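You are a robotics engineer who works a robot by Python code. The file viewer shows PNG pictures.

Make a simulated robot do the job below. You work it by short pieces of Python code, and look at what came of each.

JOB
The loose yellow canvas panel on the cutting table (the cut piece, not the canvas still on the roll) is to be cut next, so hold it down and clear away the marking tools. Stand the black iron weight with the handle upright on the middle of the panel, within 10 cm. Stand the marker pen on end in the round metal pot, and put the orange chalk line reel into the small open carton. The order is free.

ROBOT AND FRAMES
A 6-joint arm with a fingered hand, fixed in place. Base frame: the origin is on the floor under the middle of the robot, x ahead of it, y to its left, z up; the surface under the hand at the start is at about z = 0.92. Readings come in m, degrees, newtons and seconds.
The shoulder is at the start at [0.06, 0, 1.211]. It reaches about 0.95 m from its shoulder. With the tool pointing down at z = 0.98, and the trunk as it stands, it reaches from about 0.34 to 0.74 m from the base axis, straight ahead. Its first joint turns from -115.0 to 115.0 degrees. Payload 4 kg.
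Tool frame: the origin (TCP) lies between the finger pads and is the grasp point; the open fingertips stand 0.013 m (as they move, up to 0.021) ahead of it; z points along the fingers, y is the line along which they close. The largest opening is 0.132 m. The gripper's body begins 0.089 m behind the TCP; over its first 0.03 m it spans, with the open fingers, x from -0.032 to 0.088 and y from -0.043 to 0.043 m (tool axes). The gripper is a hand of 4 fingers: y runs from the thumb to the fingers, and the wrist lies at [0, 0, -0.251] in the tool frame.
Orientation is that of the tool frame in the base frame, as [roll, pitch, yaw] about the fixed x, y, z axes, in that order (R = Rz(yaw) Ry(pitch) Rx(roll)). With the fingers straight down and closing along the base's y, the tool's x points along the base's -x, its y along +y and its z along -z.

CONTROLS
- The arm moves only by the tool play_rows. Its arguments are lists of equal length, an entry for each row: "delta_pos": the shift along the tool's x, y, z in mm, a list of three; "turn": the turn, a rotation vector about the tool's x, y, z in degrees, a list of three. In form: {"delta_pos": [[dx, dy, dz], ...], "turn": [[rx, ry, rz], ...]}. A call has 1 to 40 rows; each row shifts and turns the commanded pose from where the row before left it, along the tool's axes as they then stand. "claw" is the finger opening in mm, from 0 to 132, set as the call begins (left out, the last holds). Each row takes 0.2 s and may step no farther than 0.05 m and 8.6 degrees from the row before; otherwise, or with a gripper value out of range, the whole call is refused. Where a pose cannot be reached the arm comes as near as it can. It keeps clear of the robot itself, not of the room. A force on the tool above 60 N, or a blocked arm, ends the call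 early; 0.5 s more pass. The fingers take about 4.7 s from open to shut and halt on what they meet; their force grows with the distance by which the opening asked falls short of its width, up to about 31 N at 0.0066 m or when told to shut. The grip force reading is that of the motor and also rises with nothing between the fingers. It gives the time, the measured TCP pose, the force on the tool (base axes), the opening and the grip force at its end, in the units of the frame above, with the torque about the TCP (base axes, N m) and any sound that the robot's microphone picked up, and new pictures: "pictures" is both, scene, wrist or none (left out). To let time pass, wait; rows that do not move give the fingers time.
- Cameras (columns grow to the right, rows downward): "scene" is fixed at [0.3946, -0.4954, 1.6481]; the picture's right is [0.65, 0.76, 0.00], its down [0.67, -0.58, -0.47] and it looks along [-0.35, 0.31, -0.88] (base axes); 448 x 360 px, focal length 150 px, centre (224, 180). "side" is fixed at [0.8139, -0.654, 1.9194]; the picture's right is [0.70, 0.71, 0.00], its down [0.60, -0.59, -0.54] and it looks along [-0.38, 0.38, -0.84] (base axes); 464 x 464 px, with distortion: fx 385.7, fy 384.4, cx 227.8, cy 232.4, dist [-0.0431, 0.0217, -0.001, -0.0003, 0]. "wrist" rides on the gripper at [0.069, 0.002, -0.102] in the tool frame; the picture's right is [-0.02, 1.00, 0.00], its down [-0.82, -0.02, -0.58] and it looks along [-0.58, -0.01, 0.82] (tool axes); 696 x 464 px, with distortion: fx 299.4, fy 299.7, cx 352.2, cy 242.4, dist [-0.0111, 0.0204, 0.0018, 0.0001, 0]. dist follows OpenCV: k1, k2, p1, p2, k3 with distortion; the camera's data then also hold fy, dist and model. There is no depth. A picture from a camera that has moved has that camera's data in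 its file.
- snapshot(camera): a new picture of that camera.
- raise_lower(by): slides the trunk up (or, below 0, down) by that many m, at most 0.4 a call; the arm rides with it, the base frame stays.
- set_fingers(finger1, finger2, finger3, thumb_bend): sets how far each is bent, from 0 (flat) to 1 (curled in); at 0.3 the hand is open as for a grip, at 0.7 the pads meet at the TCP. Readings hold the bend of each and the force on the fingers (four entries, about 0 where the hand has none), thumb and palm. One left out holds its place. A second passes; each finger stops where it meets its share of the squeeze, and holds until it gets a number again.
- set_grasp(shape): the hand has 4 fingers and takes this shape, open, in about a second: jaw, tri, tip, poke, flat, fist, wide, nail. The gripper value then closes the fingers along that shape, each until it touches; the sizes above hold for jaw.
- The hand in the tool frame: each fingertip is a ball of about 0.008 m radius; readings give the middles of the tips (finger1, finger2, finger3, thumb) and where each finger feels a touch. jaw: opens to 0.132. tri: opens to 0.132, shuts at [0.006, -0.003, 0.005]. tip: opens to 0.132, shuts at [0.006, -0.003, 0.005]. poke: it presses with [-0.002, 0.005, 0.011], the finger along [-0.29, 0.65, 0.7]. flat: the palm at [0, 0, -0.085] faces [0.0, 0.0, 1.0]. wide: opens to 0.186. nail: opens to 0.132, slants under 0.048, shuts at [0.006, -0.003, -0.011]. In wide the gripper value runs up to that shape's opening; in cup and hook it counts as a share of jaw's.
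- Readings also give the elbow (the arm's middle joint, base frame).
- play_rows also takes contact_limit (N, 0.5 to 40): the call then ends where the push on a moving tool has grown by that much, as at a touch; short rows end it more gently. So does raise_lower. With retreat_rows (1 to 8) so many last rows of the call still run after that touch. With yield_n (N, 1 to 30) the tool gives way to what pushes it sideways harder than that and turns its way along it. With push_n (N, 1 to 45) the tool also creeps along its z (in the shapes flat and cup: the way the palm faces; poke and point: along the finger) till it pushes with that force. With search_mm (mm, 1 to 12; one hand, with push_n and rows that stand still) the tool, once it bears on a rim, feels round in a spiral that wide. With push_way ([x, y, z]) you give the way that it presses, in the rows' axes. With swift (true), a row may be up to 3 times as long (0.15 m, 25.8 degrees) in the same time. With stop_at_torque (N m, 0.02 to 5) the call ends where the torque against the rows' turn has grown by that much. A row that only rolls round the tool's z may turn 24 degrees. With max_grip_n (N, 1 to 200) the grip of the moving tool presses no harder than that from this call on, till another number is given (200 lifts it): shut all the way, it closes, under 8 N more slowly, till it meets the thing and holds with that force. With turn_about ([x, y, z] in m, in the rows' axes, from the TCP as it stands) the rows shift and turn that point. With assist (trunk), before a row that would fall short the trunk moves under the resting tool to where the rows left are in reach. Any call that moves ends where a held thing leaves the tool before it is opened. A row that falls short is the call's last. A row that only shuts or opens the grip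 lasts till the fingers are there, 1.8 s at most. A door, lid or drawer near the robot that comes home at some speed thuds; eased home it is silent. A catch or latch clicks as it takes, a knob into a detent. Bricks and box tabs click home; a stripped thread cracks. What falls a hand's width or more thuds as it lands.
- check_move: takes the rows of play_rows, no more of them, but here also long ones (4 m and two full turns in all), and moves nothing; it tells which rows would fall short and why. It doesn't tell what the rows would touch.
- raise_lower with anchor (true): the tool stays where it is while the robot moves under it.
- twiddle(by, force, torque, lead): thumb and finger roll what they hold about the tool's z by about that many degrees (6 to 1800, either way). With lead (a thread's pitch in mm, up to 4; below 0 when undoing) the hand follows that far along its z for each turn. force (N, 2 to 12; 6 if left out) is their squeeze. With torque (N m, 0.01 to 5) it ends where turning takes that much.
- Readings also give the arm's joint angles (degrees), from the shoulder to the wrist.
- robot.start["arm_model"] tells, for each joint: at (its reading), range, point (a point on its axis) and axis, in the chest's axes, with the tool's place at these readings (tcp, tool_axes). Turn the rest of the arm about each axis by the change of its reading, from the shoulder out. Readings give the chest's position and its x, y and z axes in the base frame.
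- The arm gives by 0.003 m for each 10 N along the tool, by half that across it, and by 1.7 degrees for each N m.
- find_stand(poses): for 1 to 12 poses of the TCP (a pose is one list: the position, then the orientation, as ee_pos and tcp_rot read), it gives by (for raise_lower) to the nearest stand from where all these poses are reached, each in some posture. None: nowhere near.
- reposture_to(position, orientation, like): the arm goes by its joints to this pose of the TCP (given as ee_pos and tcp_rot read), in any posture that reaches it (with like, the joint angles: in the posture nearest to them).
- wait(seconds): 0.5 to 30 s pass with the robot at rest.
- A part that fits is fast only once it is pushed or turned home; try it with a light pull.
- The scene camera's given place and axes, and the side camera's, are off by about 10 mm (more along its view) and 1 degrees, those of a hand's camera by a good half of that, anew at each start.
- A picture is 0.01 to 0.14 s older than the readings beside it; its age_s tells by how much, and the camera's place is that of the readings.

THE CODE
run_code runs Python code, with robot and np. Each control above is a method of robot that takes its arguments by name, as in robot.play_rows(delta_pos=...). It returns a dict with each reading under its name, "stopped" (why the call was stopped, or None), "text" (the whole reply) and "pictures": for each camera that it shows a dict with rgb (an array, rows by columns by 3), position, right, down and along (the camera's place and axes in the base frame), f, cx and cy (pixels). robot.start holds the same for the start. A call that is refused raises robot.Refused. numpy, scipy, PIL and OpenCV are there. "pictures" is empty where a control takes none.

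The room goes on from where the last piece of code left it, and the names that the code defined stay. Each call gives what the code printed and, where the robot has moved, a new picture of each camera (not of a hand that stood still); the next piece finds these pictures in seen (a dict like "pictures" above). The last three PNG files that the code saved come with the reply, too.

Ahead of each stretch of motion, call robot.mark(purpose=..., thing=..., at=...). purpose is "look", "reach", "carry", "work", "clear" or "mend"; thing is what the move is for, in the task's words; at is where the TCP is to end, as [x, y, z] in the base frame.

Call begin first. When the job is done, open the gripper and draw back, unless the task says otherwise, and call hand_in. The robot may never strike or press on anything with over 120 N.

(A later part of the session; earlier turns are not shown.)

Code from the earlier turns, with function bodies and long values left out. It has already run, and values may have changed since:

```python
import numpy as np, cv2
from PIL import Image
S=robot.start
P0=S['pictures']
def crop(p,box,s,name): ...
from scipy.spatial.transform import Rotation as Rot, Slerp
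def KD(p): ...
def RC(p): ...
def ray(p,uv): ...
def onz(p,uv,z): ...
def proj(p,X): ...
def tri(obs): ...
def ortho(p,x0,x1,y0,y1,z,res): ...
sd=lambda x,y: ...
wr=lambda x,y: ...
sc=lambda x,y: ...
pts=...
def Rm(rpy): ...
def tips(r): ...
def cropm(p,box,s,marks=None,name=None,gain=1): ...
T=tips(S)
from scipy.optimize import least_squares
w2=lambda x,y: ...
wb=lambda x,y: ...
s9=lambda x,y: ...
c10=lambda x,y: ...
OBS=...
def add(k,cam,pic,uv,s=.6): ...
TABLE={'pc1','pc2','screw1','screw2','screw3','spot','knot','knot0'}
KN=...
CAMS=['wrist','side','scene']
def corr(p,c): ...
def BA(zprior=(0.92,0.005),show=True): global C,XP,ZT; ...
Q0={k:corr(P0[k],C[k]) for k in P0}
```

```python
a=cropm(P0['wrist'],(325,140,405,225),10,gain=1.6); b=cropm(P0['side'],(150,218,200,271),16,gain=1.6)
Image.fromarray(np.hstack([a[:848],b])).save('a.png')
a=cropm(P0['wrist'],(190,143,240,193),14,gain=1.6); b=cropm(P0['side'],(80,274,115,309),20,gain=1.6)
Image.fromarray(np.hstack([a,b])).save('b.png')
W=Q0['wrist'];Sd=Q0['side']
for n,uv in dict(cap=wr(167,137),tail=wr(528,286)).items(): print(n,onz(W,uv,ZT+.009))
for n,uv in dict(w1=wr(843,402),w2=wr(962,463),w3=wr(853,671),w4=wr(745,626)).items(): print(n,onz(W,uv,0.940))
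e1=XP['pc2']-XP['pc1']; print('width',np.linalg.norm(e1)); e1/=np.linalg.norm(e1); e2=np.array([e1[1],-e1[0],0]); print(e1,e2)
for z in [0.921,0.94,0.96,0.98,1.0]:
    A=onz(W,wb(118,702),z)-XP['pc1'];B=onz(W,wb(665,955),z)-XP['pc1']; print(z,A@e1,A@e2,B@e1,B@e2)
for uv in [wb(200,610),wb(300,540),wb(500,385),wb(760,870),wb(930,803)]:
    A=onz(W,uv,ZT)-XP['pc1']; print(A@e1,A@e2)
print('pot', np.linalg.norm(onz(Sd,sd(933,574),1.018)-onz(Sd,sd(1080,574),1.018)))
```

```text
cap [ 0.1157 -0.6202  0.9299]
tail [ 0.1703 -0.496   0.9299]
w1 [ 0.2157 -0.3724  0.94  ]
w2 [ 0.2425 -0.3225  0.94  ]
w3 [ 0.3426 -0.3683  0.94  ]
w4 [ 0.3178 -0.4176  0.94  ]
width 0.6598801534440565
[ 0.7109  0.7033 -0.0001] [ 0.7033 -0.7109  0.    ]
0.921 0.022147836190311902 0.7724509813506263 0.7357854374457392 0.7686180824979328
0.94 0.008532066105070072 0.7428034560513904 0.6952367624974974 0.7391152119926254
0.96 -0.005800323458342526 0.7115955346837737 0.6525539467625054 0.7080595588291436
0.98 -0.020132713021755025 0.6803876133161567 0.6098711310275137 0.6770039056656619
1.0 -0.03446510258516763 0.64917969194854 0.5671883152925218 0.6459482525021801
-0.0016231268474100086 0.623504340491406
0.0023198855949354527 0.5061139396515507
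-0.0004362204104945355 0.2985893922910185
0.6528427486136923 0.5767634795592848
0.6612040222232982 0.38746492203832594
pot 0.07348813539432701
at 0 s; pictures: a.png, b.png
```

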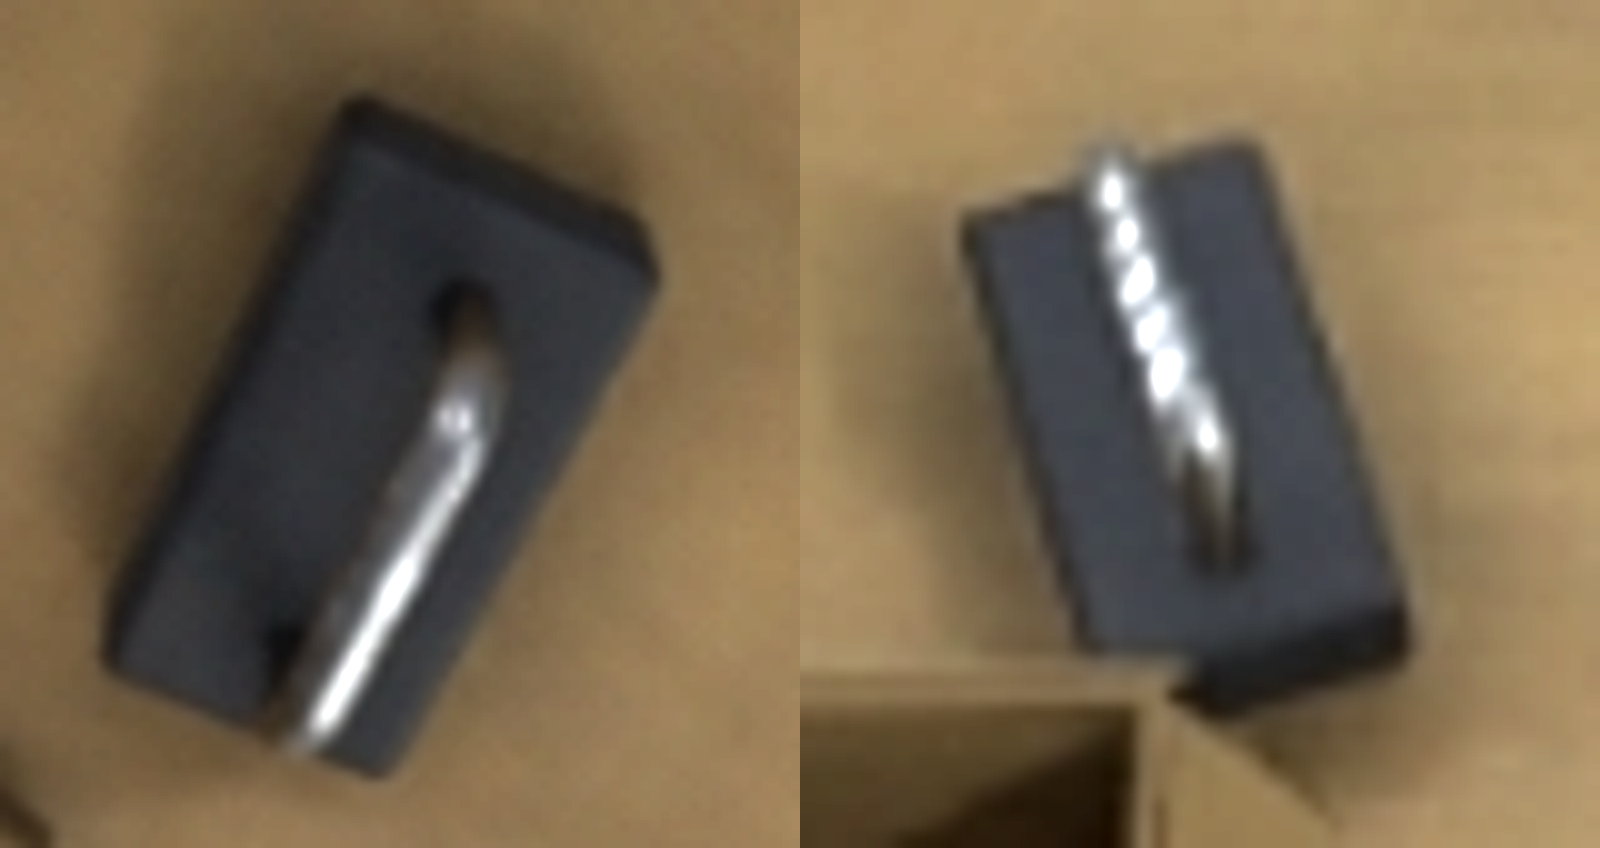

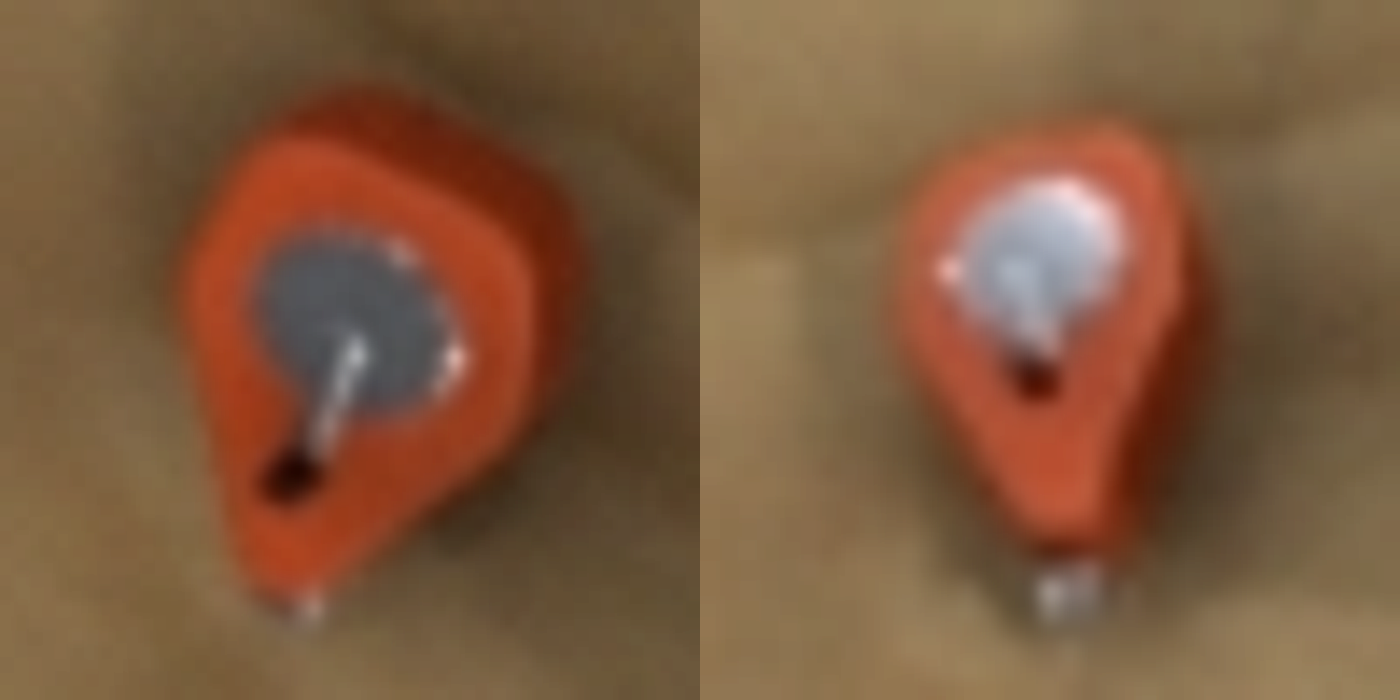

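```python
PC=XP['pc1']+.33*e1+.36*e2; print('panel middle',PC)
def grid_ortho(p,cx,cy,h,z,res=0.0002,gain=1.5,step=.01):
    im=np.clip(ortho(p,cx-h,cx+h,cy-h,cy+h,z,res)*float(gain),0,255).astype('u1'); ov=im.copy()
    for x in np.arange(np.ceil((cx-h)/step)*step,cx+h,step):
        r=int((cx+h-x)/res); cv2.line(ov,(0,r),(im.shape[1],r),(0,255,255),1); cv2.putText(im,'%.2f'%x,(0,r),0,.4,(255,255,255));cv2.putText(ov,'%.2f'%x,(0,r),0,.4,(255,255,255))
    for y in np.arange(np.ceil((cy-h)/step)*step,cy+h,step):
        c=int((cy+h-y)/res); cv2.line(ov,(c,0),(c,im.shape[0]),(0,255,255),1); cv2.putText(im,'%.2f'%y,(c-18,12),0,.35,(255,255,255));cv2.putText(ov,'%.2f'%y,(c-18,12),0,.35,(255,255,255))
    return cv2.addWeighted(im,.8,ov,.2,0)
Image.fromarray(np.hstack([grid_ortho(q,.245,-.62,.06,.942) for q in (W,Sd)])).save('a.png')
def onplane(p,uv,p0,n):
    o,d=ray(p,uv); return o+d*((p0-o)@n)/(d@n)
R0=Rm(S['tcp_rot']);p0=np.array(S['ee_pos'])
for uv,x in [(w2(1153,370),.029),(w2(1240,492),.030),(w2(208,387),.029)]:
    print('wrist joint',(onplane(W,uv,p0+R0[:,0]*x,R0[:,0])-p0)@R0)
for uv,x in [(s9(822,417),-.029),(s9(760,337),-.030),(s9(358,693),-.029),(s9(356,572),-.03)]:
    print('side joint',(onplane(Sd,uv,p0+R0[:,0]*x,R0[:,0])-p0)@R0)
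wa=lambda x,y:(325+x/10-.5,140+y/10-.5); sa=lambda x,y:(150+(x-800)/16-.5,218+y/16-.5)
cs=[tri([(W,wa(*a)),(Sd,sa(*b))]) for a,b in [((352,140),(965,215)),((660,275),(1258,140)),((385,780),(1400,595)),((465,312),(1130,290)),((290,650),(1218,555))]]
for c in cs: print(c)
w4=onz(W,wa(105,662),.941); print(w4)
WC=(cs[0][0]+cs[1][0]+cs[2][0]+w4)/4; wd=(cs[2][0]+w4-cs[0][0]-cs[1][0]); wd[2]=0; wd/=np.linalg.norm(wd); wn=np.array([-wd[1],wd[0],0]); print(WC,np.degrees(np.arctan2(wd[1],wd[0])))
for uv in [wa(440,470),wa(380,580),wa(320,690)]: print('bar',onplane(W,uv,WC,wn))
def Rt(psi,tilt=0):
    # tool x at azimuth psi; tilt swings the fingers away from the camera side
    a=np.radians(psi); x=np.array([np.cos(a),np.sin(a),0]); z=np.array([0,0,-1.]); R=np.array([x,np.cross(z,x),z]).T
    return R@Rot.from_euler('y',-tilt,degrees=True).as_matrix()
def rpy(R): return Rot.from_matrix(R).as_euler('xyz',degrees=True).tolist()
for n,p,R in [('reel',[.24,-.618,.94],Rt(148)),('marker',[.127,-.595,.94],Rt(66)),('pot',[.524,-.442,1.055],Rt(136,89)),('pot_hi',[.524,-.442,1.16],Rt(136,89)),('w',[.279,-.37,.97],Rt(156,20))]+[('panel%d'%t,[PC[0],PC[1],.97],Rt(166,t)) for t in (0,10,15,20,25)]:
    print(n,robot.find_stand(poses=[list(map(float,p))+rpy(R)])['text'])
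```

```text
panel middle [ 0.7946 -0.1796  0.9209]
wrist joint [ 0.029   0.0672 -0.0219]
wrist joint [ 0.03    0.0566 -0.0523]
wrist joint [ 0.029  -0.0673 -0.0215]
side joint [-0.029   0.0686 -0.0205]
side joint [-0.03    0.0576 -0.0519]
side joint [-0.029  -0.0695 -0.0206]
side joint [-0.03   -0.0585 -0.0518]
(array([ 0.2196, -0.3728,  0.946 ]), [array([0.4, 0.1]), array([-0.2,  0.1])])
(array([ 0.2445, -0.3214,  0.9433]), [array([0.3, 0.1]), array([-0.2,  0.1])])
(array([ 0.3397, -0.3681,  0.9458]), [array([-0.1, -0. ]), array([ 0., -0.])])
(array([ 0.2512, -0.3565,  0.9391]), [array([-1.3, -0.4]), array([ 0.7, -0.4])])
(array([ 0.3111, -0.3859,  0.9477]), [array([-0.5, -0.1]), array([ 0.3, -0.1])])
[ 0.3166 -0.4188  0.941 ]
[ 0.2801 -0.3703  0.944 ] -25.746213329327748
bar [ 0.2601 -0.3606  0.9842]
bar [ 0.2798 -0.3701  0.9832]
bar [ 0.3006 -0.3802  0.9821]
reel by: 0.0
marker by: 0.0
pot by: 0.0
pot_hi by: 0.0
w by: 0.0
panel0 by: None
panel10 by: None
panel15 by: None
panel20 by: None
panel25 by: 0.0
at 0 s; pictures: scene, wrist, side, a.png
```

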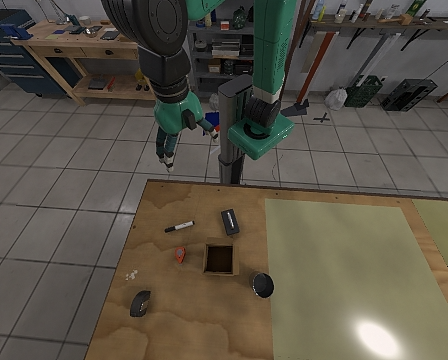

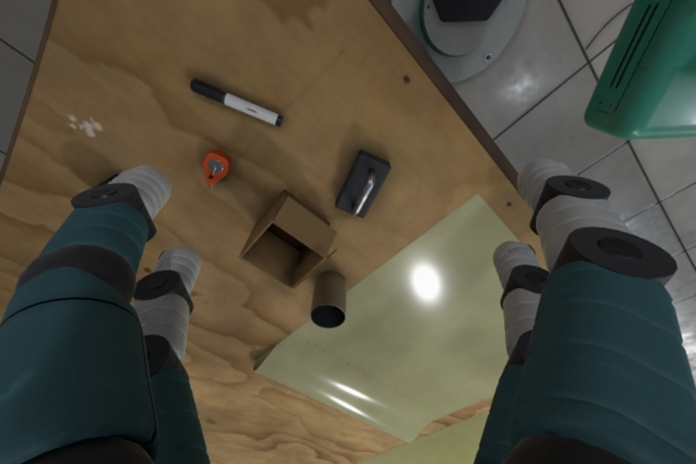

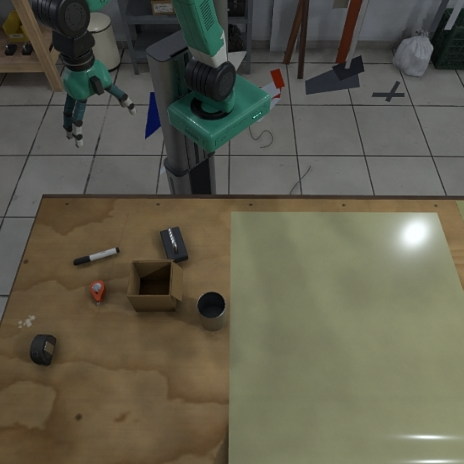

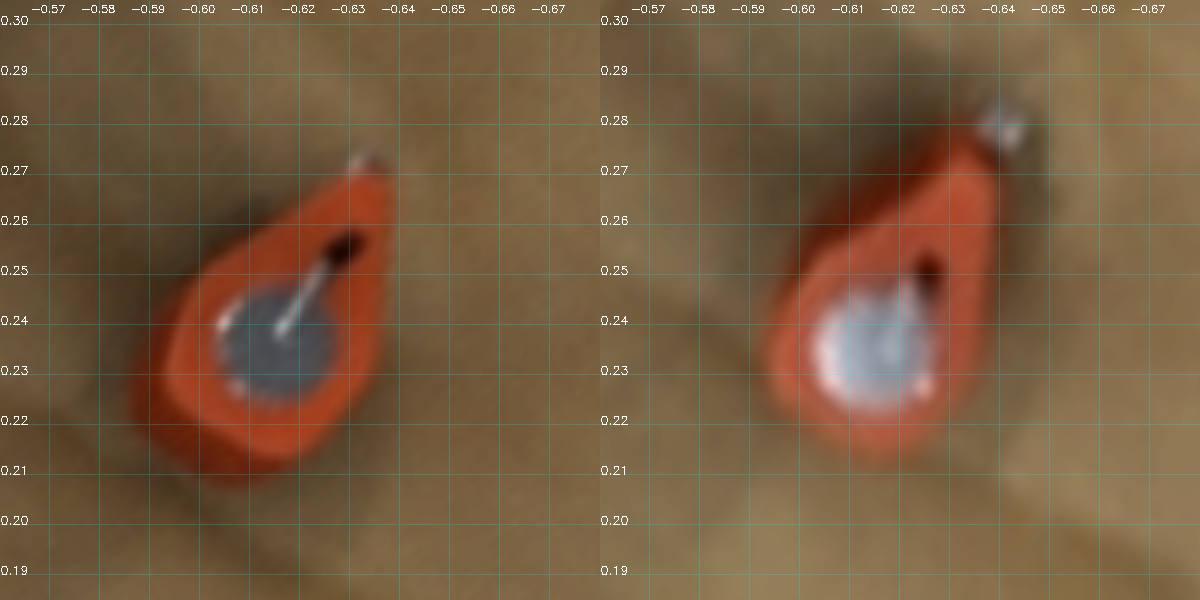

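```python
from scipy.interpolate import BPoly
last=S; LOG=[]
def cur(): return np.array(last['ee_pos']),Rm(last['tcp_rot'])
def show(r):
    for k in ['stopped','clock','ee_pos','tcp_rot','ft_force','moment','width','gripper_force','bend','finger forces','fingertips','joint angles','chest position']: print(k,r.get(k))
    for k in r:
        if k not in S and k!='text': print('*',k,r[k])
def rows_from(poses,start=None):
    p,R=start or cur(); dp=[];tn=[]
    for q,Q in poses:
        dp.append((R.T@(q-p)*1000).tolist()); tn.append(Rot.from_matrix(R.T@Q).as_rotvec(degrees=True).tolist()); p,R=q,Q
    return dict(delta_pos=dp,turn=tn)
def path(ctrl,R1=None,rspan=(0,1),vmax=.042,wmax=7.8,start=None,ramp=2.5,Rf=None):
    # Bezier through control points, eased at both ends
    p,R=start or cur(); R1=R if R1 is None else R1
    B=BPoly(np.array([p]+[np.array(c,float) for c in ctrl])[:,None,:],[0,1]); sl=Slerp([0,1],Rot.from_matrix([R,R1]))
    def RR(u):
        if Rf: return Rf(u)
        t=np.clip((u-rspan[0])/(rspan[1]-rspan[0]),0,1); return sl(t*t*(3-2*t) if rspan!=(0,1) else t).as_matrix()
    u=np.linspace(0,1,301); Pn=B(u); Rs=Rot.from_matrix([RR(a) for a in u])
    c=np.maximum(np.linalg.norm(np.diff(Pn,axis=0),axis=1)/vmax,np.degrees((Rs[:-1].inv()*Rs[1:]).magnitude())/wmax)+1e-9
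    s=np.r_[0,np.cumsum(c)]; n=1
    while True:
        i=np.arange(n); v=np.minimum(1,np.minimum(i+.7,n-i-.3)/ramp)
        if v.sum()>=s[-1]: break
        n+=1
    uu=np.interp(np.cumsum(v)/v.sum()*s[-1],s,u)
    return [(B(a),RR(a)) for a in uu]
def play(poses,hold=0,start=None,**kw):
    global last
    rw=rows_from(poses,start)
    rw['delta_pos']+=[[0,0,0]]*hold; rw['turn']+=[[0,0,0]]*hold
    last=robot.play_rows(**rw,**kw); LOG.append(last); show(last); return last
def check(poses,start=None):
    t=robot.check_move(**rows_from(poses,start))['text']; print(len(poses),'rows:',t); return t
G=np.array([.2432,-.6193,1.0])
pp=path([[.22,-.58,1.2],[G[0],G[1],1.1],G],Rt(150.5),rspan=(0,.9))
check(pp)
robot.mark(purpose='reach',thing='orange chalk line reel',at=[.243,-.619,.942])
play(pp,claw=58);
```

```text
13 rows: every row is in reach
fingertips at the last pose, as now bent (base frame): [[0.264, -0.548, 0.995], [0.295, -0.566, 0.995], [0.222, -0.694, 0.995], [0.191, -0.677, 0.995]]
stopped None
clock 3.0
ee_pos [0.243, -0.62, 0.9976]
tcp_rot [180.0, -0.2, 150.6]
ft_force [-0.8, 0.4, 0.5]
moment [0.03, -0.01, 0.02]
width 0.0569
gripper_force 0.0
bend [0.53, 0.53, 0.53, 0.52]
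finger forces [0.0, 0.0, 0.0, 0.1, 0.0, 0.0]
fingertips [[0.018, 0.0363, 0.0059], [-0.0178, 0.0353, 0.0061], [-0.0173, -0.0363, 0.0057], [0.0177, -0.0375, 0.0052]]
joint angles [73.5, 62.8, 0.0, 54.8, -0.1, 62.5, -134.1]
chest position [-0.0005, 0.0002, 1.2098]
* joints allow a turn about the tool's z of [300.0, -30.0]
at 3 s; pictures: scene, wrist, side
```

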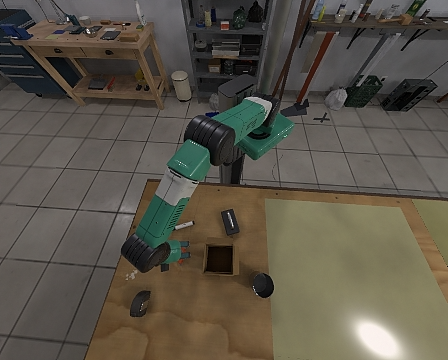

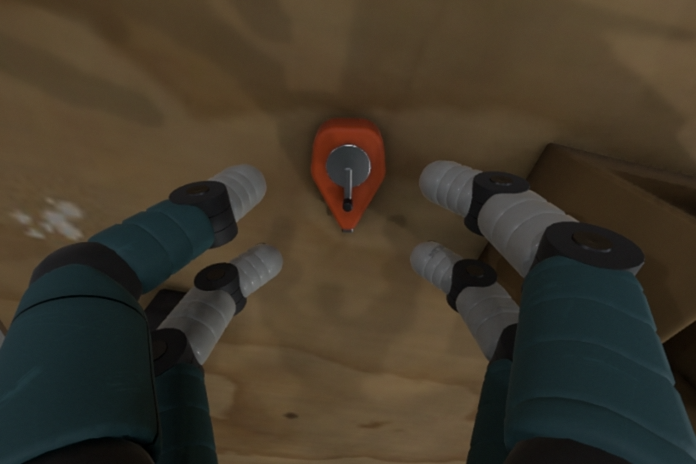

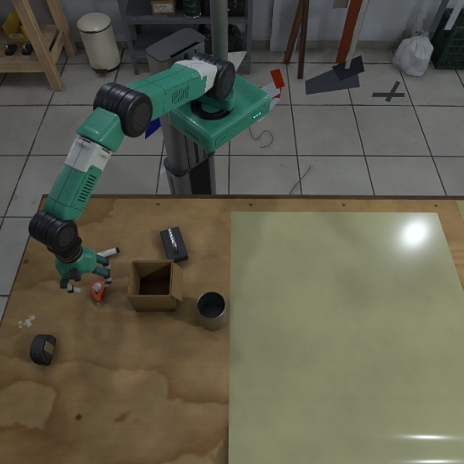

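```python
P1=dict(seen); r1=last
cropm(P1['wrist'],(0,80,696,400),2.5,proj(corr(P1['wrist'],C['wrist']),np.vstack([tips(r1),XP['reelhub'],XP['spot']])),'a.png',1.8)
Image.fromarray(grid_ortho(corr(P1['wrist'],C['wrist']),.245,-.62,.06,.942,gain=2)).save('b.png')
cropm(P1['side'],(50,240,130,320),12,proj(corr(P1['side'],C['side']),tips(r1)),'c.png',1.5);
```

```text
at 3 s; pictures: a.png, b.png, c.png
```

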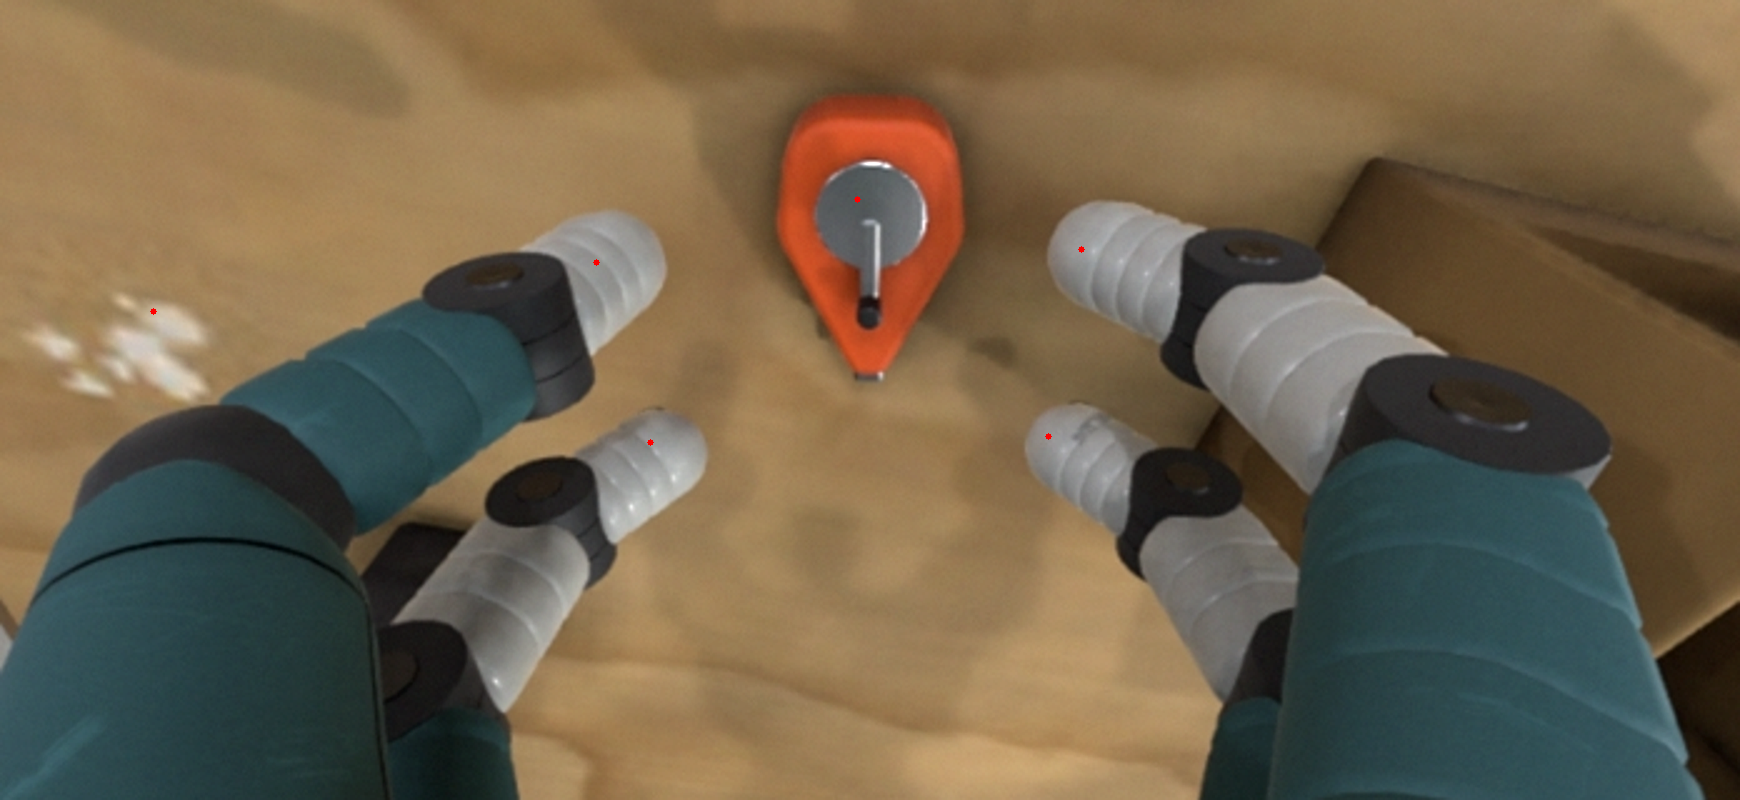

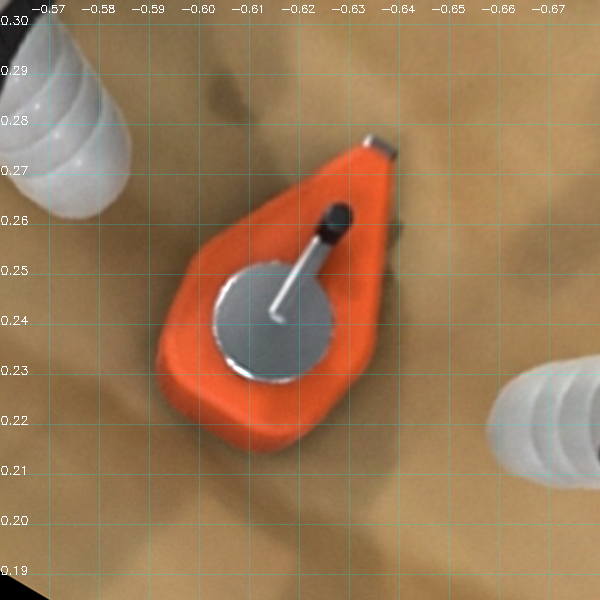

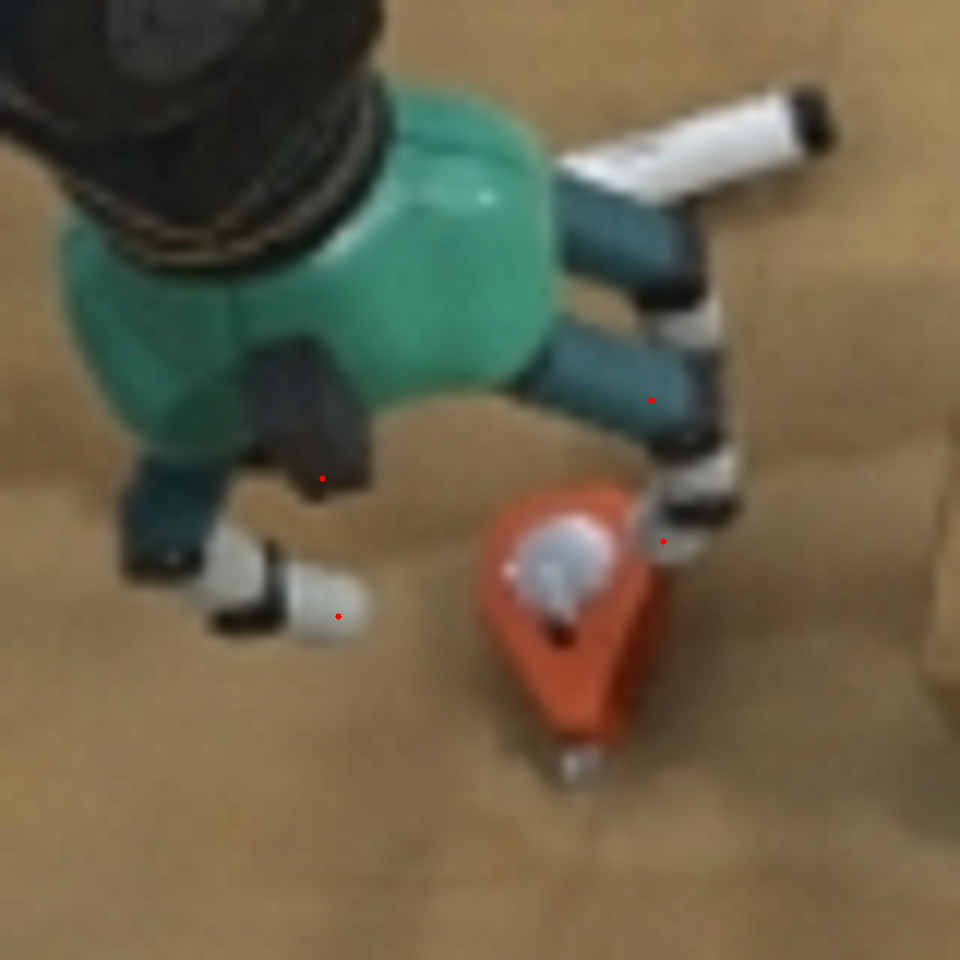

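```python
w25=lambda x,y:(x/2.5-.5,80+y/2.5-.5); s12=lambda x,y:(50+x/12-.5,240+y/12-.5)
T1=tips(r1)
add('reelhub','wrist',P1['wrist'],w25(871,214),1.2); add('spot','wrist',P1['wrist'],w25(177,323),1.5)
add('boxfoot','wrist',P1['wrist'],w25(1374,157),1.5); add('boxfoot','wrist',P0['wrist'],wr(540,558)); TABLE.add('boxfoot')
add('knob','wrist',P1['wrist'],w25(869,314),1.5); add('knob','wrist',P0['wrist'],(190+290/14-.5,143+475/14-.5)); add('knob','side',P0['side'],(80+335/20-.5,274+376/20-.5))
add('knot','wrist',P1['wrist'],(291,415),1.5)
KN+=[('wrist',P1['wrist'],T1[0],w25(1103,255),2),('wrist',P1['wrist'],T1[1],w25(1071,448),2),('wrist',P1['wrist'],T1[2],w25(661,453),2),('wrist',P1['wrist'],T1[3],w25(610,264),2),
('side',P1['side'],T1[2],s12(338,606),.7),('side',P1['side'],T1[1],s12(668,530),.7)]
BA()
W1=corr(P1['wrist'],C['wrist']);S1=corr(P1['side'],C['side']); p1,R1=cur()
for uv,x in [(w25(1252,250),.029),(w25(1480,400),.031),(w25(495,273),.029),(w25(1188,477),-.007),(w25(540,483),-.007),(w25(385,670),-.006)]:
    print('wrist joint',(onplane(W1,uv,p1+R1[:,0]*x,R1[:,0])-p1)@R1)
for uv in [(870,125),(803,140),(940,140),(780,225),(962,225),(868,372)]:
    print(uv,(onz(W1,w25(*uv),XP['reelhub'][2]-.002)-p1)@R1)
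```

```text
cost 28.29450688682187 99 ZT 0.9201860651299913
wrist [0.0014 0.0019 0.0033] [-0.4238  0.6988 -0.3637]
side [ 0.001  -0.0014 -0.0125] [-0.3099 -0.4759  0.1193]
scene [-0.0039 -0.0055  0.0139] [-0.0966 -0.1263  0.0186]
box_a [ 0.2955 -0.5104  1.0307] 0.8
box_b [ 0.3679 -0.4356  1.0287] 0.5
box_c [ 0.4373 -0.4995  1.0276] 0.5
box_d [ 0.3637 -0.5771  1.0296] 1.4
boxfoot [ 0.2936 -0.5109  0.9203] 0.4
capedge [ 0.1387 -0.5764  0.9307] 0.7
knob [ 0.2562 -0.6266  0.9477] 0.9
knot [ 0.4825 -0.8413  0.9203] 0.5
knot0 [ 0.0054 -0.7214  0.9202] 0.1
pc1 [ 0.3083 -0.1554  0.9202] 0.6
pc2 [0.7771 0.3134 0.9202] 0.2
pot [ 0.5265 -0.4411  1.0183] 0.3
reelhub [ 0.2386 -0.6156  0.9423] 0.3
screw1 [-0.0947 -0.5162  0.9202] 0.1
screw2 [ 0.1185 -0.3046  0.9201] 0.3
screw3 [ 0.3308 -0.0913  0.9202] 0.4
spot [ 0.1784 -0.795   0.9201] 1.4
tailedge [ 0.1698 -0.505   0.9276] 0.6
w1 [ 0.2178 -0.3725  0.9396] 0.6
w2 [ 0.2444 -0.3224  0.9401] 0.8
wrist joint [ 0.029   0.0472 -0.0174]
wrist joint [ 0.031   0.0509 -0.0509]
wrist joint [ 0.029  -0.0404 -0.0207]
wrist joint [-0.007   0.0481 -0.0164]
wrist joint [-0.007  -0.0471 -0.0157]
wrist joint [-0.006  -0.0522 -0.0479]
(870, 125) [0.0238 0.0018 0.0574]
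(803, 140) [ 0.021  -0.012   0.0573]
(940, 140) [0.0206 0.0161 0.0573]
(780, 225) [ 0.0029 -0.0184  0.0573]
(962, 225) [0.0022 0.0215 0.0573]
(868, 372) [-0.0357 -0.      0.0571]
at 3 s; pictures: none, as the robot has not moved
```

```python
G=p1+R1@np.array([-.0035,.0014,0]); G[2]=.9385
robot.mark(purpose='reach',thing='orange chalk line reel',at=G.tolist())
play(path([G],Rt(149.5),vmax=.025),claw=50)
play([],hold=2,claw=0,max_grip_n=12);
```

```text
stopped None
clock 4.4
ee_pos [0.2467, -0.6232, 0.9407]
tcp_rot [-179.9, 0.4, 149.5]
ft_force [-0.2, 1.2, 0.8]
moment [-0.01, -0.02, 0.01]
width 0.0487
gripper_force 0.0
bend [0.55, 0.55, 0.55, 0.55]
finger forces [0.0, 0.0, 0.0, 0.0, 0.0, 0.1]
fingertips [[0.0186, 0.0319, 0.004], [-0.0174, 0.032, 0.0051], [-0.0187, -0.0319, 0.0054], [0.0182, -0.0318, 0.0044]]
joint angles [73.4, 67.9, 0.0, 54.5, 0.2, 57.3, -133.1]
chest position [-0.0006, 0.0002, 1.2098]
* joints allow a turn about the tool's z of [300.0, -40.0]
stopped None
clock 6.6
ee_pos [0.2469, -0.6231, 0.9409]
tcp_rot [-179.9, 0.4, 149.5]
ft_force [0.0, 0.3, -0.2]
moment [-0.02, 0.0, 0.01]
width 0.0292
gripper_force 11.4
bend [0.6, 0.65, 0.66, 0.6]
finger forces [9.0, 8.9, 9.0, 0.1, 8.9, 0.0]
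fingertips [[0.0182, 0.0252, 0.0056], [-0.0177, 0.0161, 0.0053], [-0.0189, -0.016, 0.0048], [0.0188, -0.0243, 0.0046]]
joint angles [73.3, 67.9, 0.0, 54.6, 0.2, 57.3, -133.1]
chest position [-0.0005, 0.0002, 1.2097]
* mean force [0.12, 0.02, 0.14]
* touch [[0.0185, 0.0202, 0.0049], [-0.0153, 0.0107, 0.005], [-0.0163, -0.0109, 0.0052], [0.0186, -0.0177, 0.0048]]
* joints allow a turn about the tool's z of [300.0, -40.0]
at 7 s; pictures: scene, wrist, side
```

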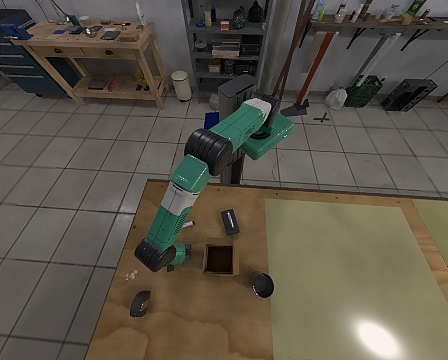

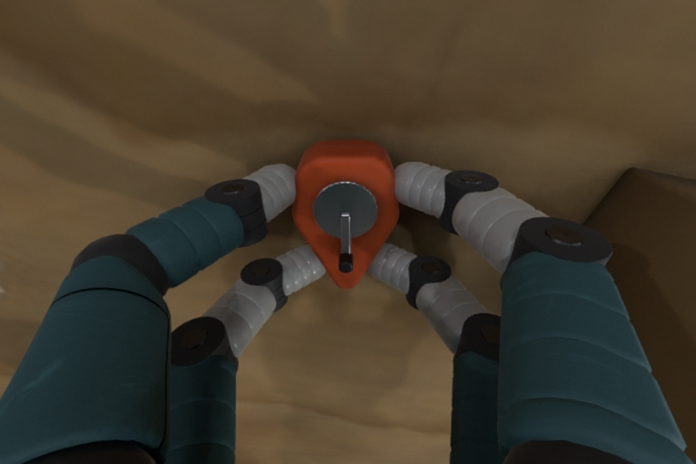

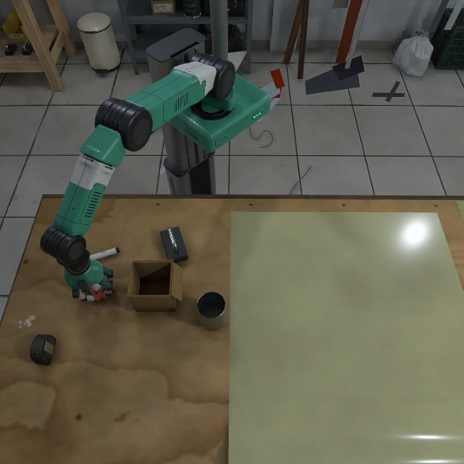

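```python
P2=dict(seen); r2=last
def meas(): return np.array(last['ee_pos']),Rm(last['tcp_rot'])
CMD=meas()
def cur(): return CMD
_play=play
def play(poses,**kw):
    global CMD
    r=_play(poses,**kw)
    if r['stopped']: CMD=meas()
    elif poses: CMD=(np.array(poses[-1][0]),poses[-1][1])
    return r
BC=np.mean([XP['box_'+k] for k in 'abcd'],0); Rb=Rt(136.5)
H=BC+Rb[:,0]*.005; H[2]=1.07
p,_=cur()
pp=path([p+[0,0,.12],p+[0,0,.19],H+[0,0,.05],H],Rb,rspan=(.1,.9),vmax=.035)
for q,_ in pp: print(q)
robot.mark(purpose='carry',thing='orange chalk line reel',at=[H[0],H[1],1.015])
play(pp);
```

```text
[ 0.2469 -0.6231  0.9504]
[ 0.2471 -0.6229  0.9736]
[ 0.2484 -0.6215  1.0077]
[ 0.2529 -0.6168  1.0411]
[ 0.2633 -0.606   1.0715]
[ 0.281  -0.5874  1.0935]
[ 0.3033 -0.5641  1.104 ]
[ 0.3268 -0.5395  1.1043]
[ 0.3493 -0.516   1.0946]
[ 0.3609 -0.5038  1.0792]
[ 0.3625 -0.5022  1.07  ]
stopped None
clock 9.3
ee_pos [0.3621, -0.5014, 1.0707]
tcp_rot [-179.9, -0.2, 136.7]
ft_force [0.0, 0.3, 0.3]
moment [-0.01, -0.02, 0.01]
width 0.0291
gripper_force 12.5
bend [0.6, 0.65, 0.66, 0.6]
finger forces [9.9, 9.2, 9.5, 0.1, 9.6, 0.0]
fingertips [[0.0182, 0.0252, 0.0056], [-0.0177, 0.0161, 0.0053], [-0.0189, -0.016, 0.0048], [0.0188, -0.0243, 0.0046]]
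joint angles [58.7, 47.4, 0.0, 74.3, -0.3, 58.5, -105.3]
chest position [-0.0006, 0.0002, 1.2098]
* touch [[0.0186, 0.0203, 0.004], [-0.0162, 0.0113, 0.0046], [-0.0161, -0.011, 0.006], [0.018, -0.0176, 0.0048]]
* joints allow a turn about the tool's z of [270.0, -60.0]
at 9 s; pictures: scene, wrist, side
```

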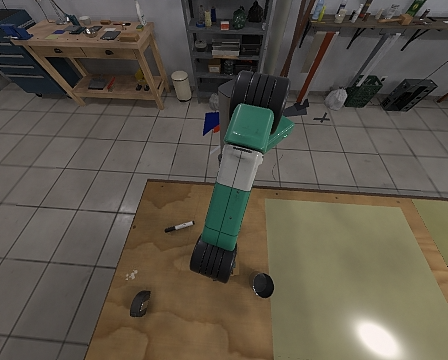

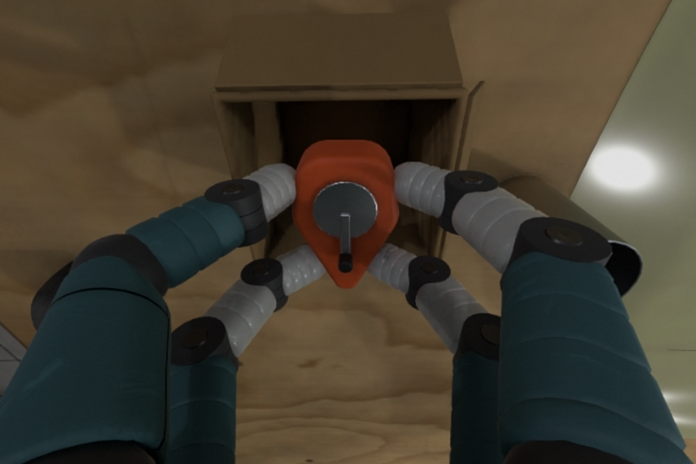

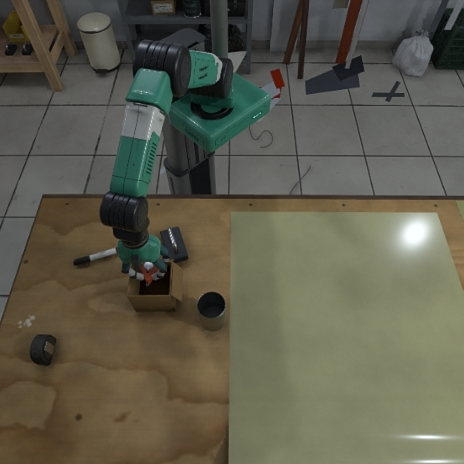

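```python
P3=dict(seen); r3=last; W3=corr(P3['wrist'],C['wrist'])
cropm(P3['wrist'],(140,50,660,370),3,proj(W3,np.vstack([tips(r3)]+[XP['box_'+k] for k in 'abcd'])),'a.png',2.5);
```

```text
at 9 s; pictures: a.png
```

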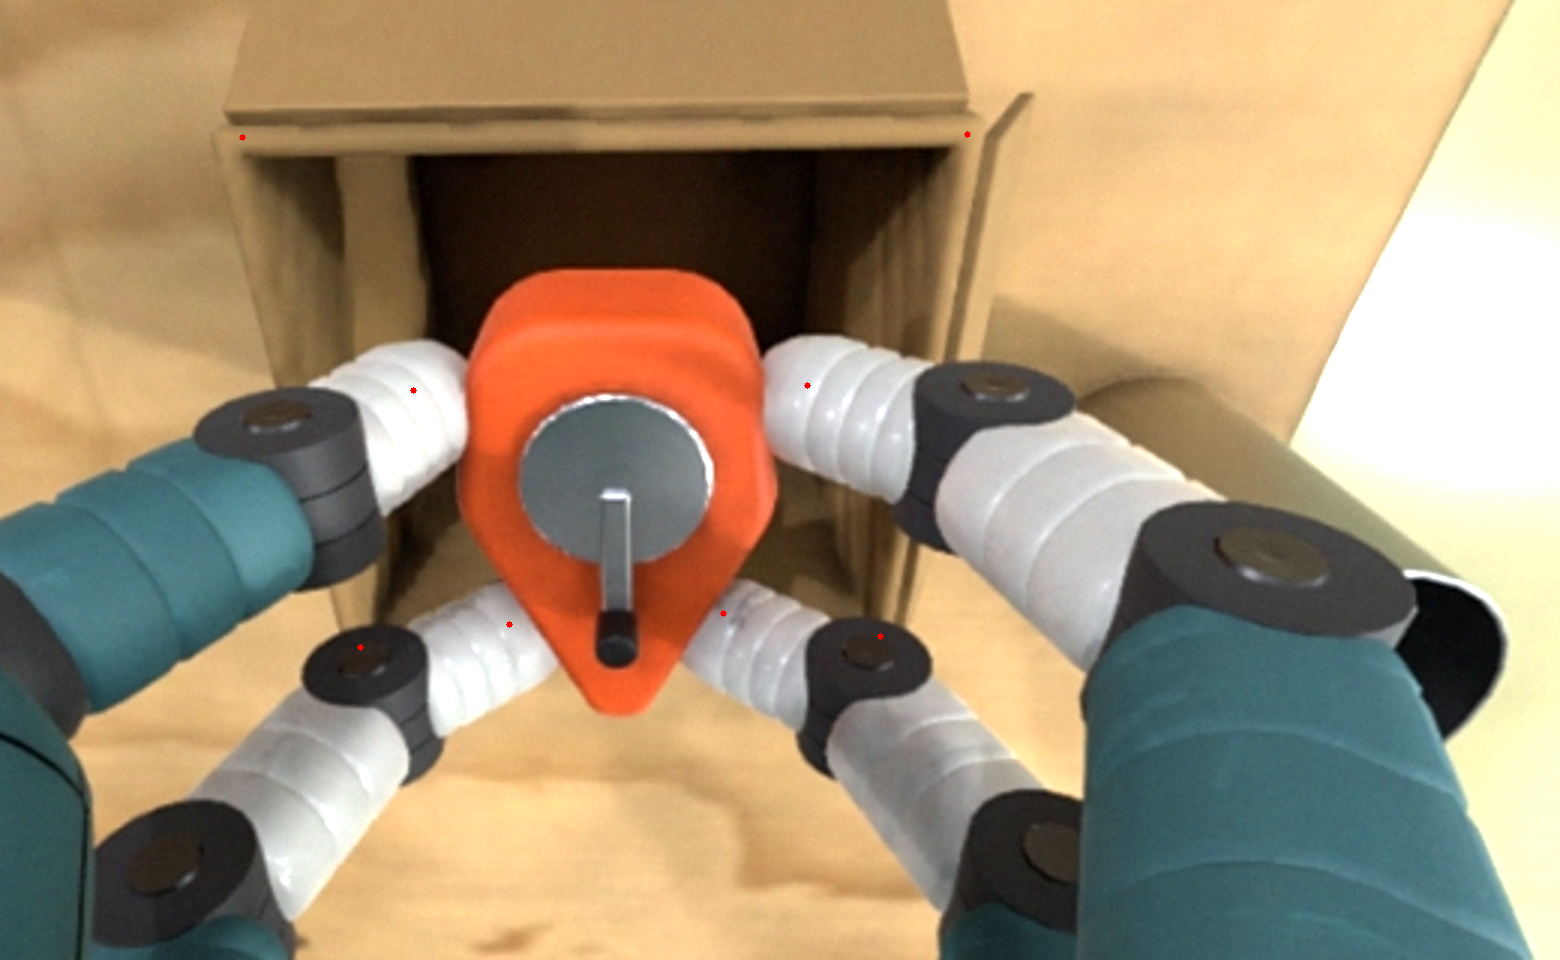

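```python
w3=lambda x,y:(140+x/3-.5,50+y/3-.5)
add('box_a','wrist',P3['wrist'],w3(234,141),2);add('box_b','wrist',P3['wrist'],w3(966,131),2)
BA(show=False); W3=corr(P3['wrist'],C['wrist']); p3,R3=meas()
print([XP['box_'+k] for k in 'abcd'],XP['pot'])
for uv in [(250,156),(951,147),(370,620),(872,612)]: print('inner',(onz(W3,w3(*uv),1.029)-p3)@R3)
for uv,x in [((994,385),.029),((1075,400),.028),((1272,555),.031),((1415,605),.030),((279,415),.029),((195,435),.028),((869,650),-.007),((931,662),-.008),((364,659),-.007),((303,670),-.008),((165,860),-.006)]:
    print('joint',(onplane(W3,w3(*uv),p3+R3[:,0]*x,R3[:,0])-p3)@R3)
```

```text
cost 28.750381225259407 103 ZT 0.9204026107212155
wrist [0.0015 0.0019 0.0033] [-0.4373  0.6662 -0.341 ]
side [ 0.0005 -0.0017 -0.012 ] [-0.3265 -0.4638  0.1363]
scene [-0.0041 -0.0056  0.0142] [-0.1097 -0.1168  0.0412]
[array([ 0.2952, -0.5108,  1.0315]), array([ 0.3675, -0.4357,  1.029 ]), array([ 0.4371, -0.4996,  1.0279]), array([ 0.3635, -0.5771,  1.0299])] [ 0.5262 -0.4414  1.0186]
inner [ 0.0394 -0.0523  0.0419]
inner [0.0391 0.0498 0.0418]
inner [-0.0465 -0.0508  0.0416]
inner [-0.0461  0.0499  0.0415]
joint [ 0.029   0.0382 -0.0194]
joint [ 0.028   0.0457 -0.0208]
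joint [ 0.031   0.0454 -0.0516]
joint [ 0.03    0.0521 -0.0558]
joint [ 0.029  -0.0295 -0.0237]
joint [ 0.028  -0.0369 -0.0255]
joint [-0.007   0.0317 -0.0161]
joint [-0.008   0.0391 -0.0173]
joint [-0.007  -0.0303 -0.0165]
joint [-0.008  -0.0378 -0.0172]
joint [-0.006  -0.0417 -0.0464]
at 9 s; pictures: none, as the robot has not moved
```

```python
pc,Rc=cur()
G=pc+R3@np.array([0.001,-.0012,0]); G[2]=1.0135
robot.mark(purpose='carry',thing='orange chalk line reel',at=G.tolist())
r=play(path([[G[0],G[1],1.05],G],vmax=.016))
if not r['stopped'] and np.linalg.norm(r['ft_force'])<3:
    robot.mark(purpose='clear',thing='orange chalk line reel',at=G.tolist())
    r=play([],hold=2,claw=42); print(r['text'])
```

```text
stopped None
clock 11.0
ee_pos [0.3617, -0.5026, 1.014]
tcp_rot [-179.9, -0.3, 136.2]
ft_force [-0.8, 0.1, -1.4]
moment [0.0, -0.01, 0.0]
width 0.0291
gripper_force 12.2
bend [0.6, 0.65, 0.66, 0.6]
finger forces [10.3, 9.2, 9.6, 0.0, 9.7, 0.1]
fingertips [[0.0182, 0.0252, 0.0056], [-0.0177, 0.0161, 0.0053], [-0.0189, -0.016, 0.0048], [0.0188, -0.0243, 0.0046]]
joint angles [58.9, 51.7, 0.0, 76.9, -0.2, 51.6, -105.0]
chest position [-0.0005, 0.0002, 1.2097]
* touch [[0.0178, 0.0199, 0.0043], [-0.0167, 0.0114, 0.0053], [-0.0166, -0.0109, 0.0054], [0.0178, -0.0187, 0.0046]]
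* joints allow a turn about the tool's z of [270.0, -60.0]
stopped None
clock 12.6
ee_pos [0.361, -0.5017, 1.0141]
tcp_rot [-179.8, -0.2, 136.3]
ft_force [-0.8, -0.7, 0.5]
moment [0.04, 0.01, 0.03]
width 0.042
gripper_force 0.0
bend [0.57, 0.59, 0.61, 0.57]
finger forces [5.7, 2.5, 8.2, 0.0, 0.1, 0.0]
fingertips [[0.018, 0.029, 0.0054], [-0.0178, 0.0271, 0.0054], [-0.0177, -0.0242, 0.0044], [0.0192, -0.0293, 0.0054]]
joint angles [58.9, 51.7, 0.0, 76.9, -0.3, 51.7, -105.0]
chest position [-0.0005, 0.0002, 1.2098]
* mean force [0.15, -0.05, -0.03]
* touch [[0.0178, 0.0538, -0.0158], [-0.019, 0.0519, -0.0158], [-0.0181, -0.0502, -0.0154], None]
* joints allow a turn about the tool's z of [270.0, -60.0]
clock: 12.6
ee_pos: [0.361, -0.5017, 1.0141]
tcp_rot: [-179.8, -0.2, 136.3]
ft_force: [-0.8, -0.7, 0.5]
mean force: [0.15, -0.05, -0.03]
moment: [0.04, 0.01, 0.03]
width: 0.042
gripper_force: 0.0
shape: jaw
bend: [0.57, 0.59, 0.61, 0.57]
finger forces: [5.7, 2.5, 8.2, 0.0, 0.1, 0.0]
fingertips: [[0.018, 0.029, 0.0054], [-0.0178, 0.0271, 0.0054], [-0.0177, -0.0242, 0.0044], [0.0192, -0.0293, 0.0054]]
touch: [[0.0178, 0.0538, -0.0158], [-0.019, 0.0519, -0.0158], [-0.0181, -0.0502, -0.0154], -]
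joint angles: [58.9, 51.7, 0.0, 76.9, -0.3, 51.7, -105.0]
elbow: [0.2291, -0.2816, 1.4218]
joints allow a turn about the tool's z of: [270.0, -60.0]
trunk travel left (down, up): [-0.918, 0.072]
chest position: [-0.0005, 0.0002, 1.2098]
chest axes: [[1.0, 0.0, 0.0], [0.0, 1.0, 0.0], [0.0, 0.0, 1.0]]
at 13 s; pictures: scene, wrist, side
```

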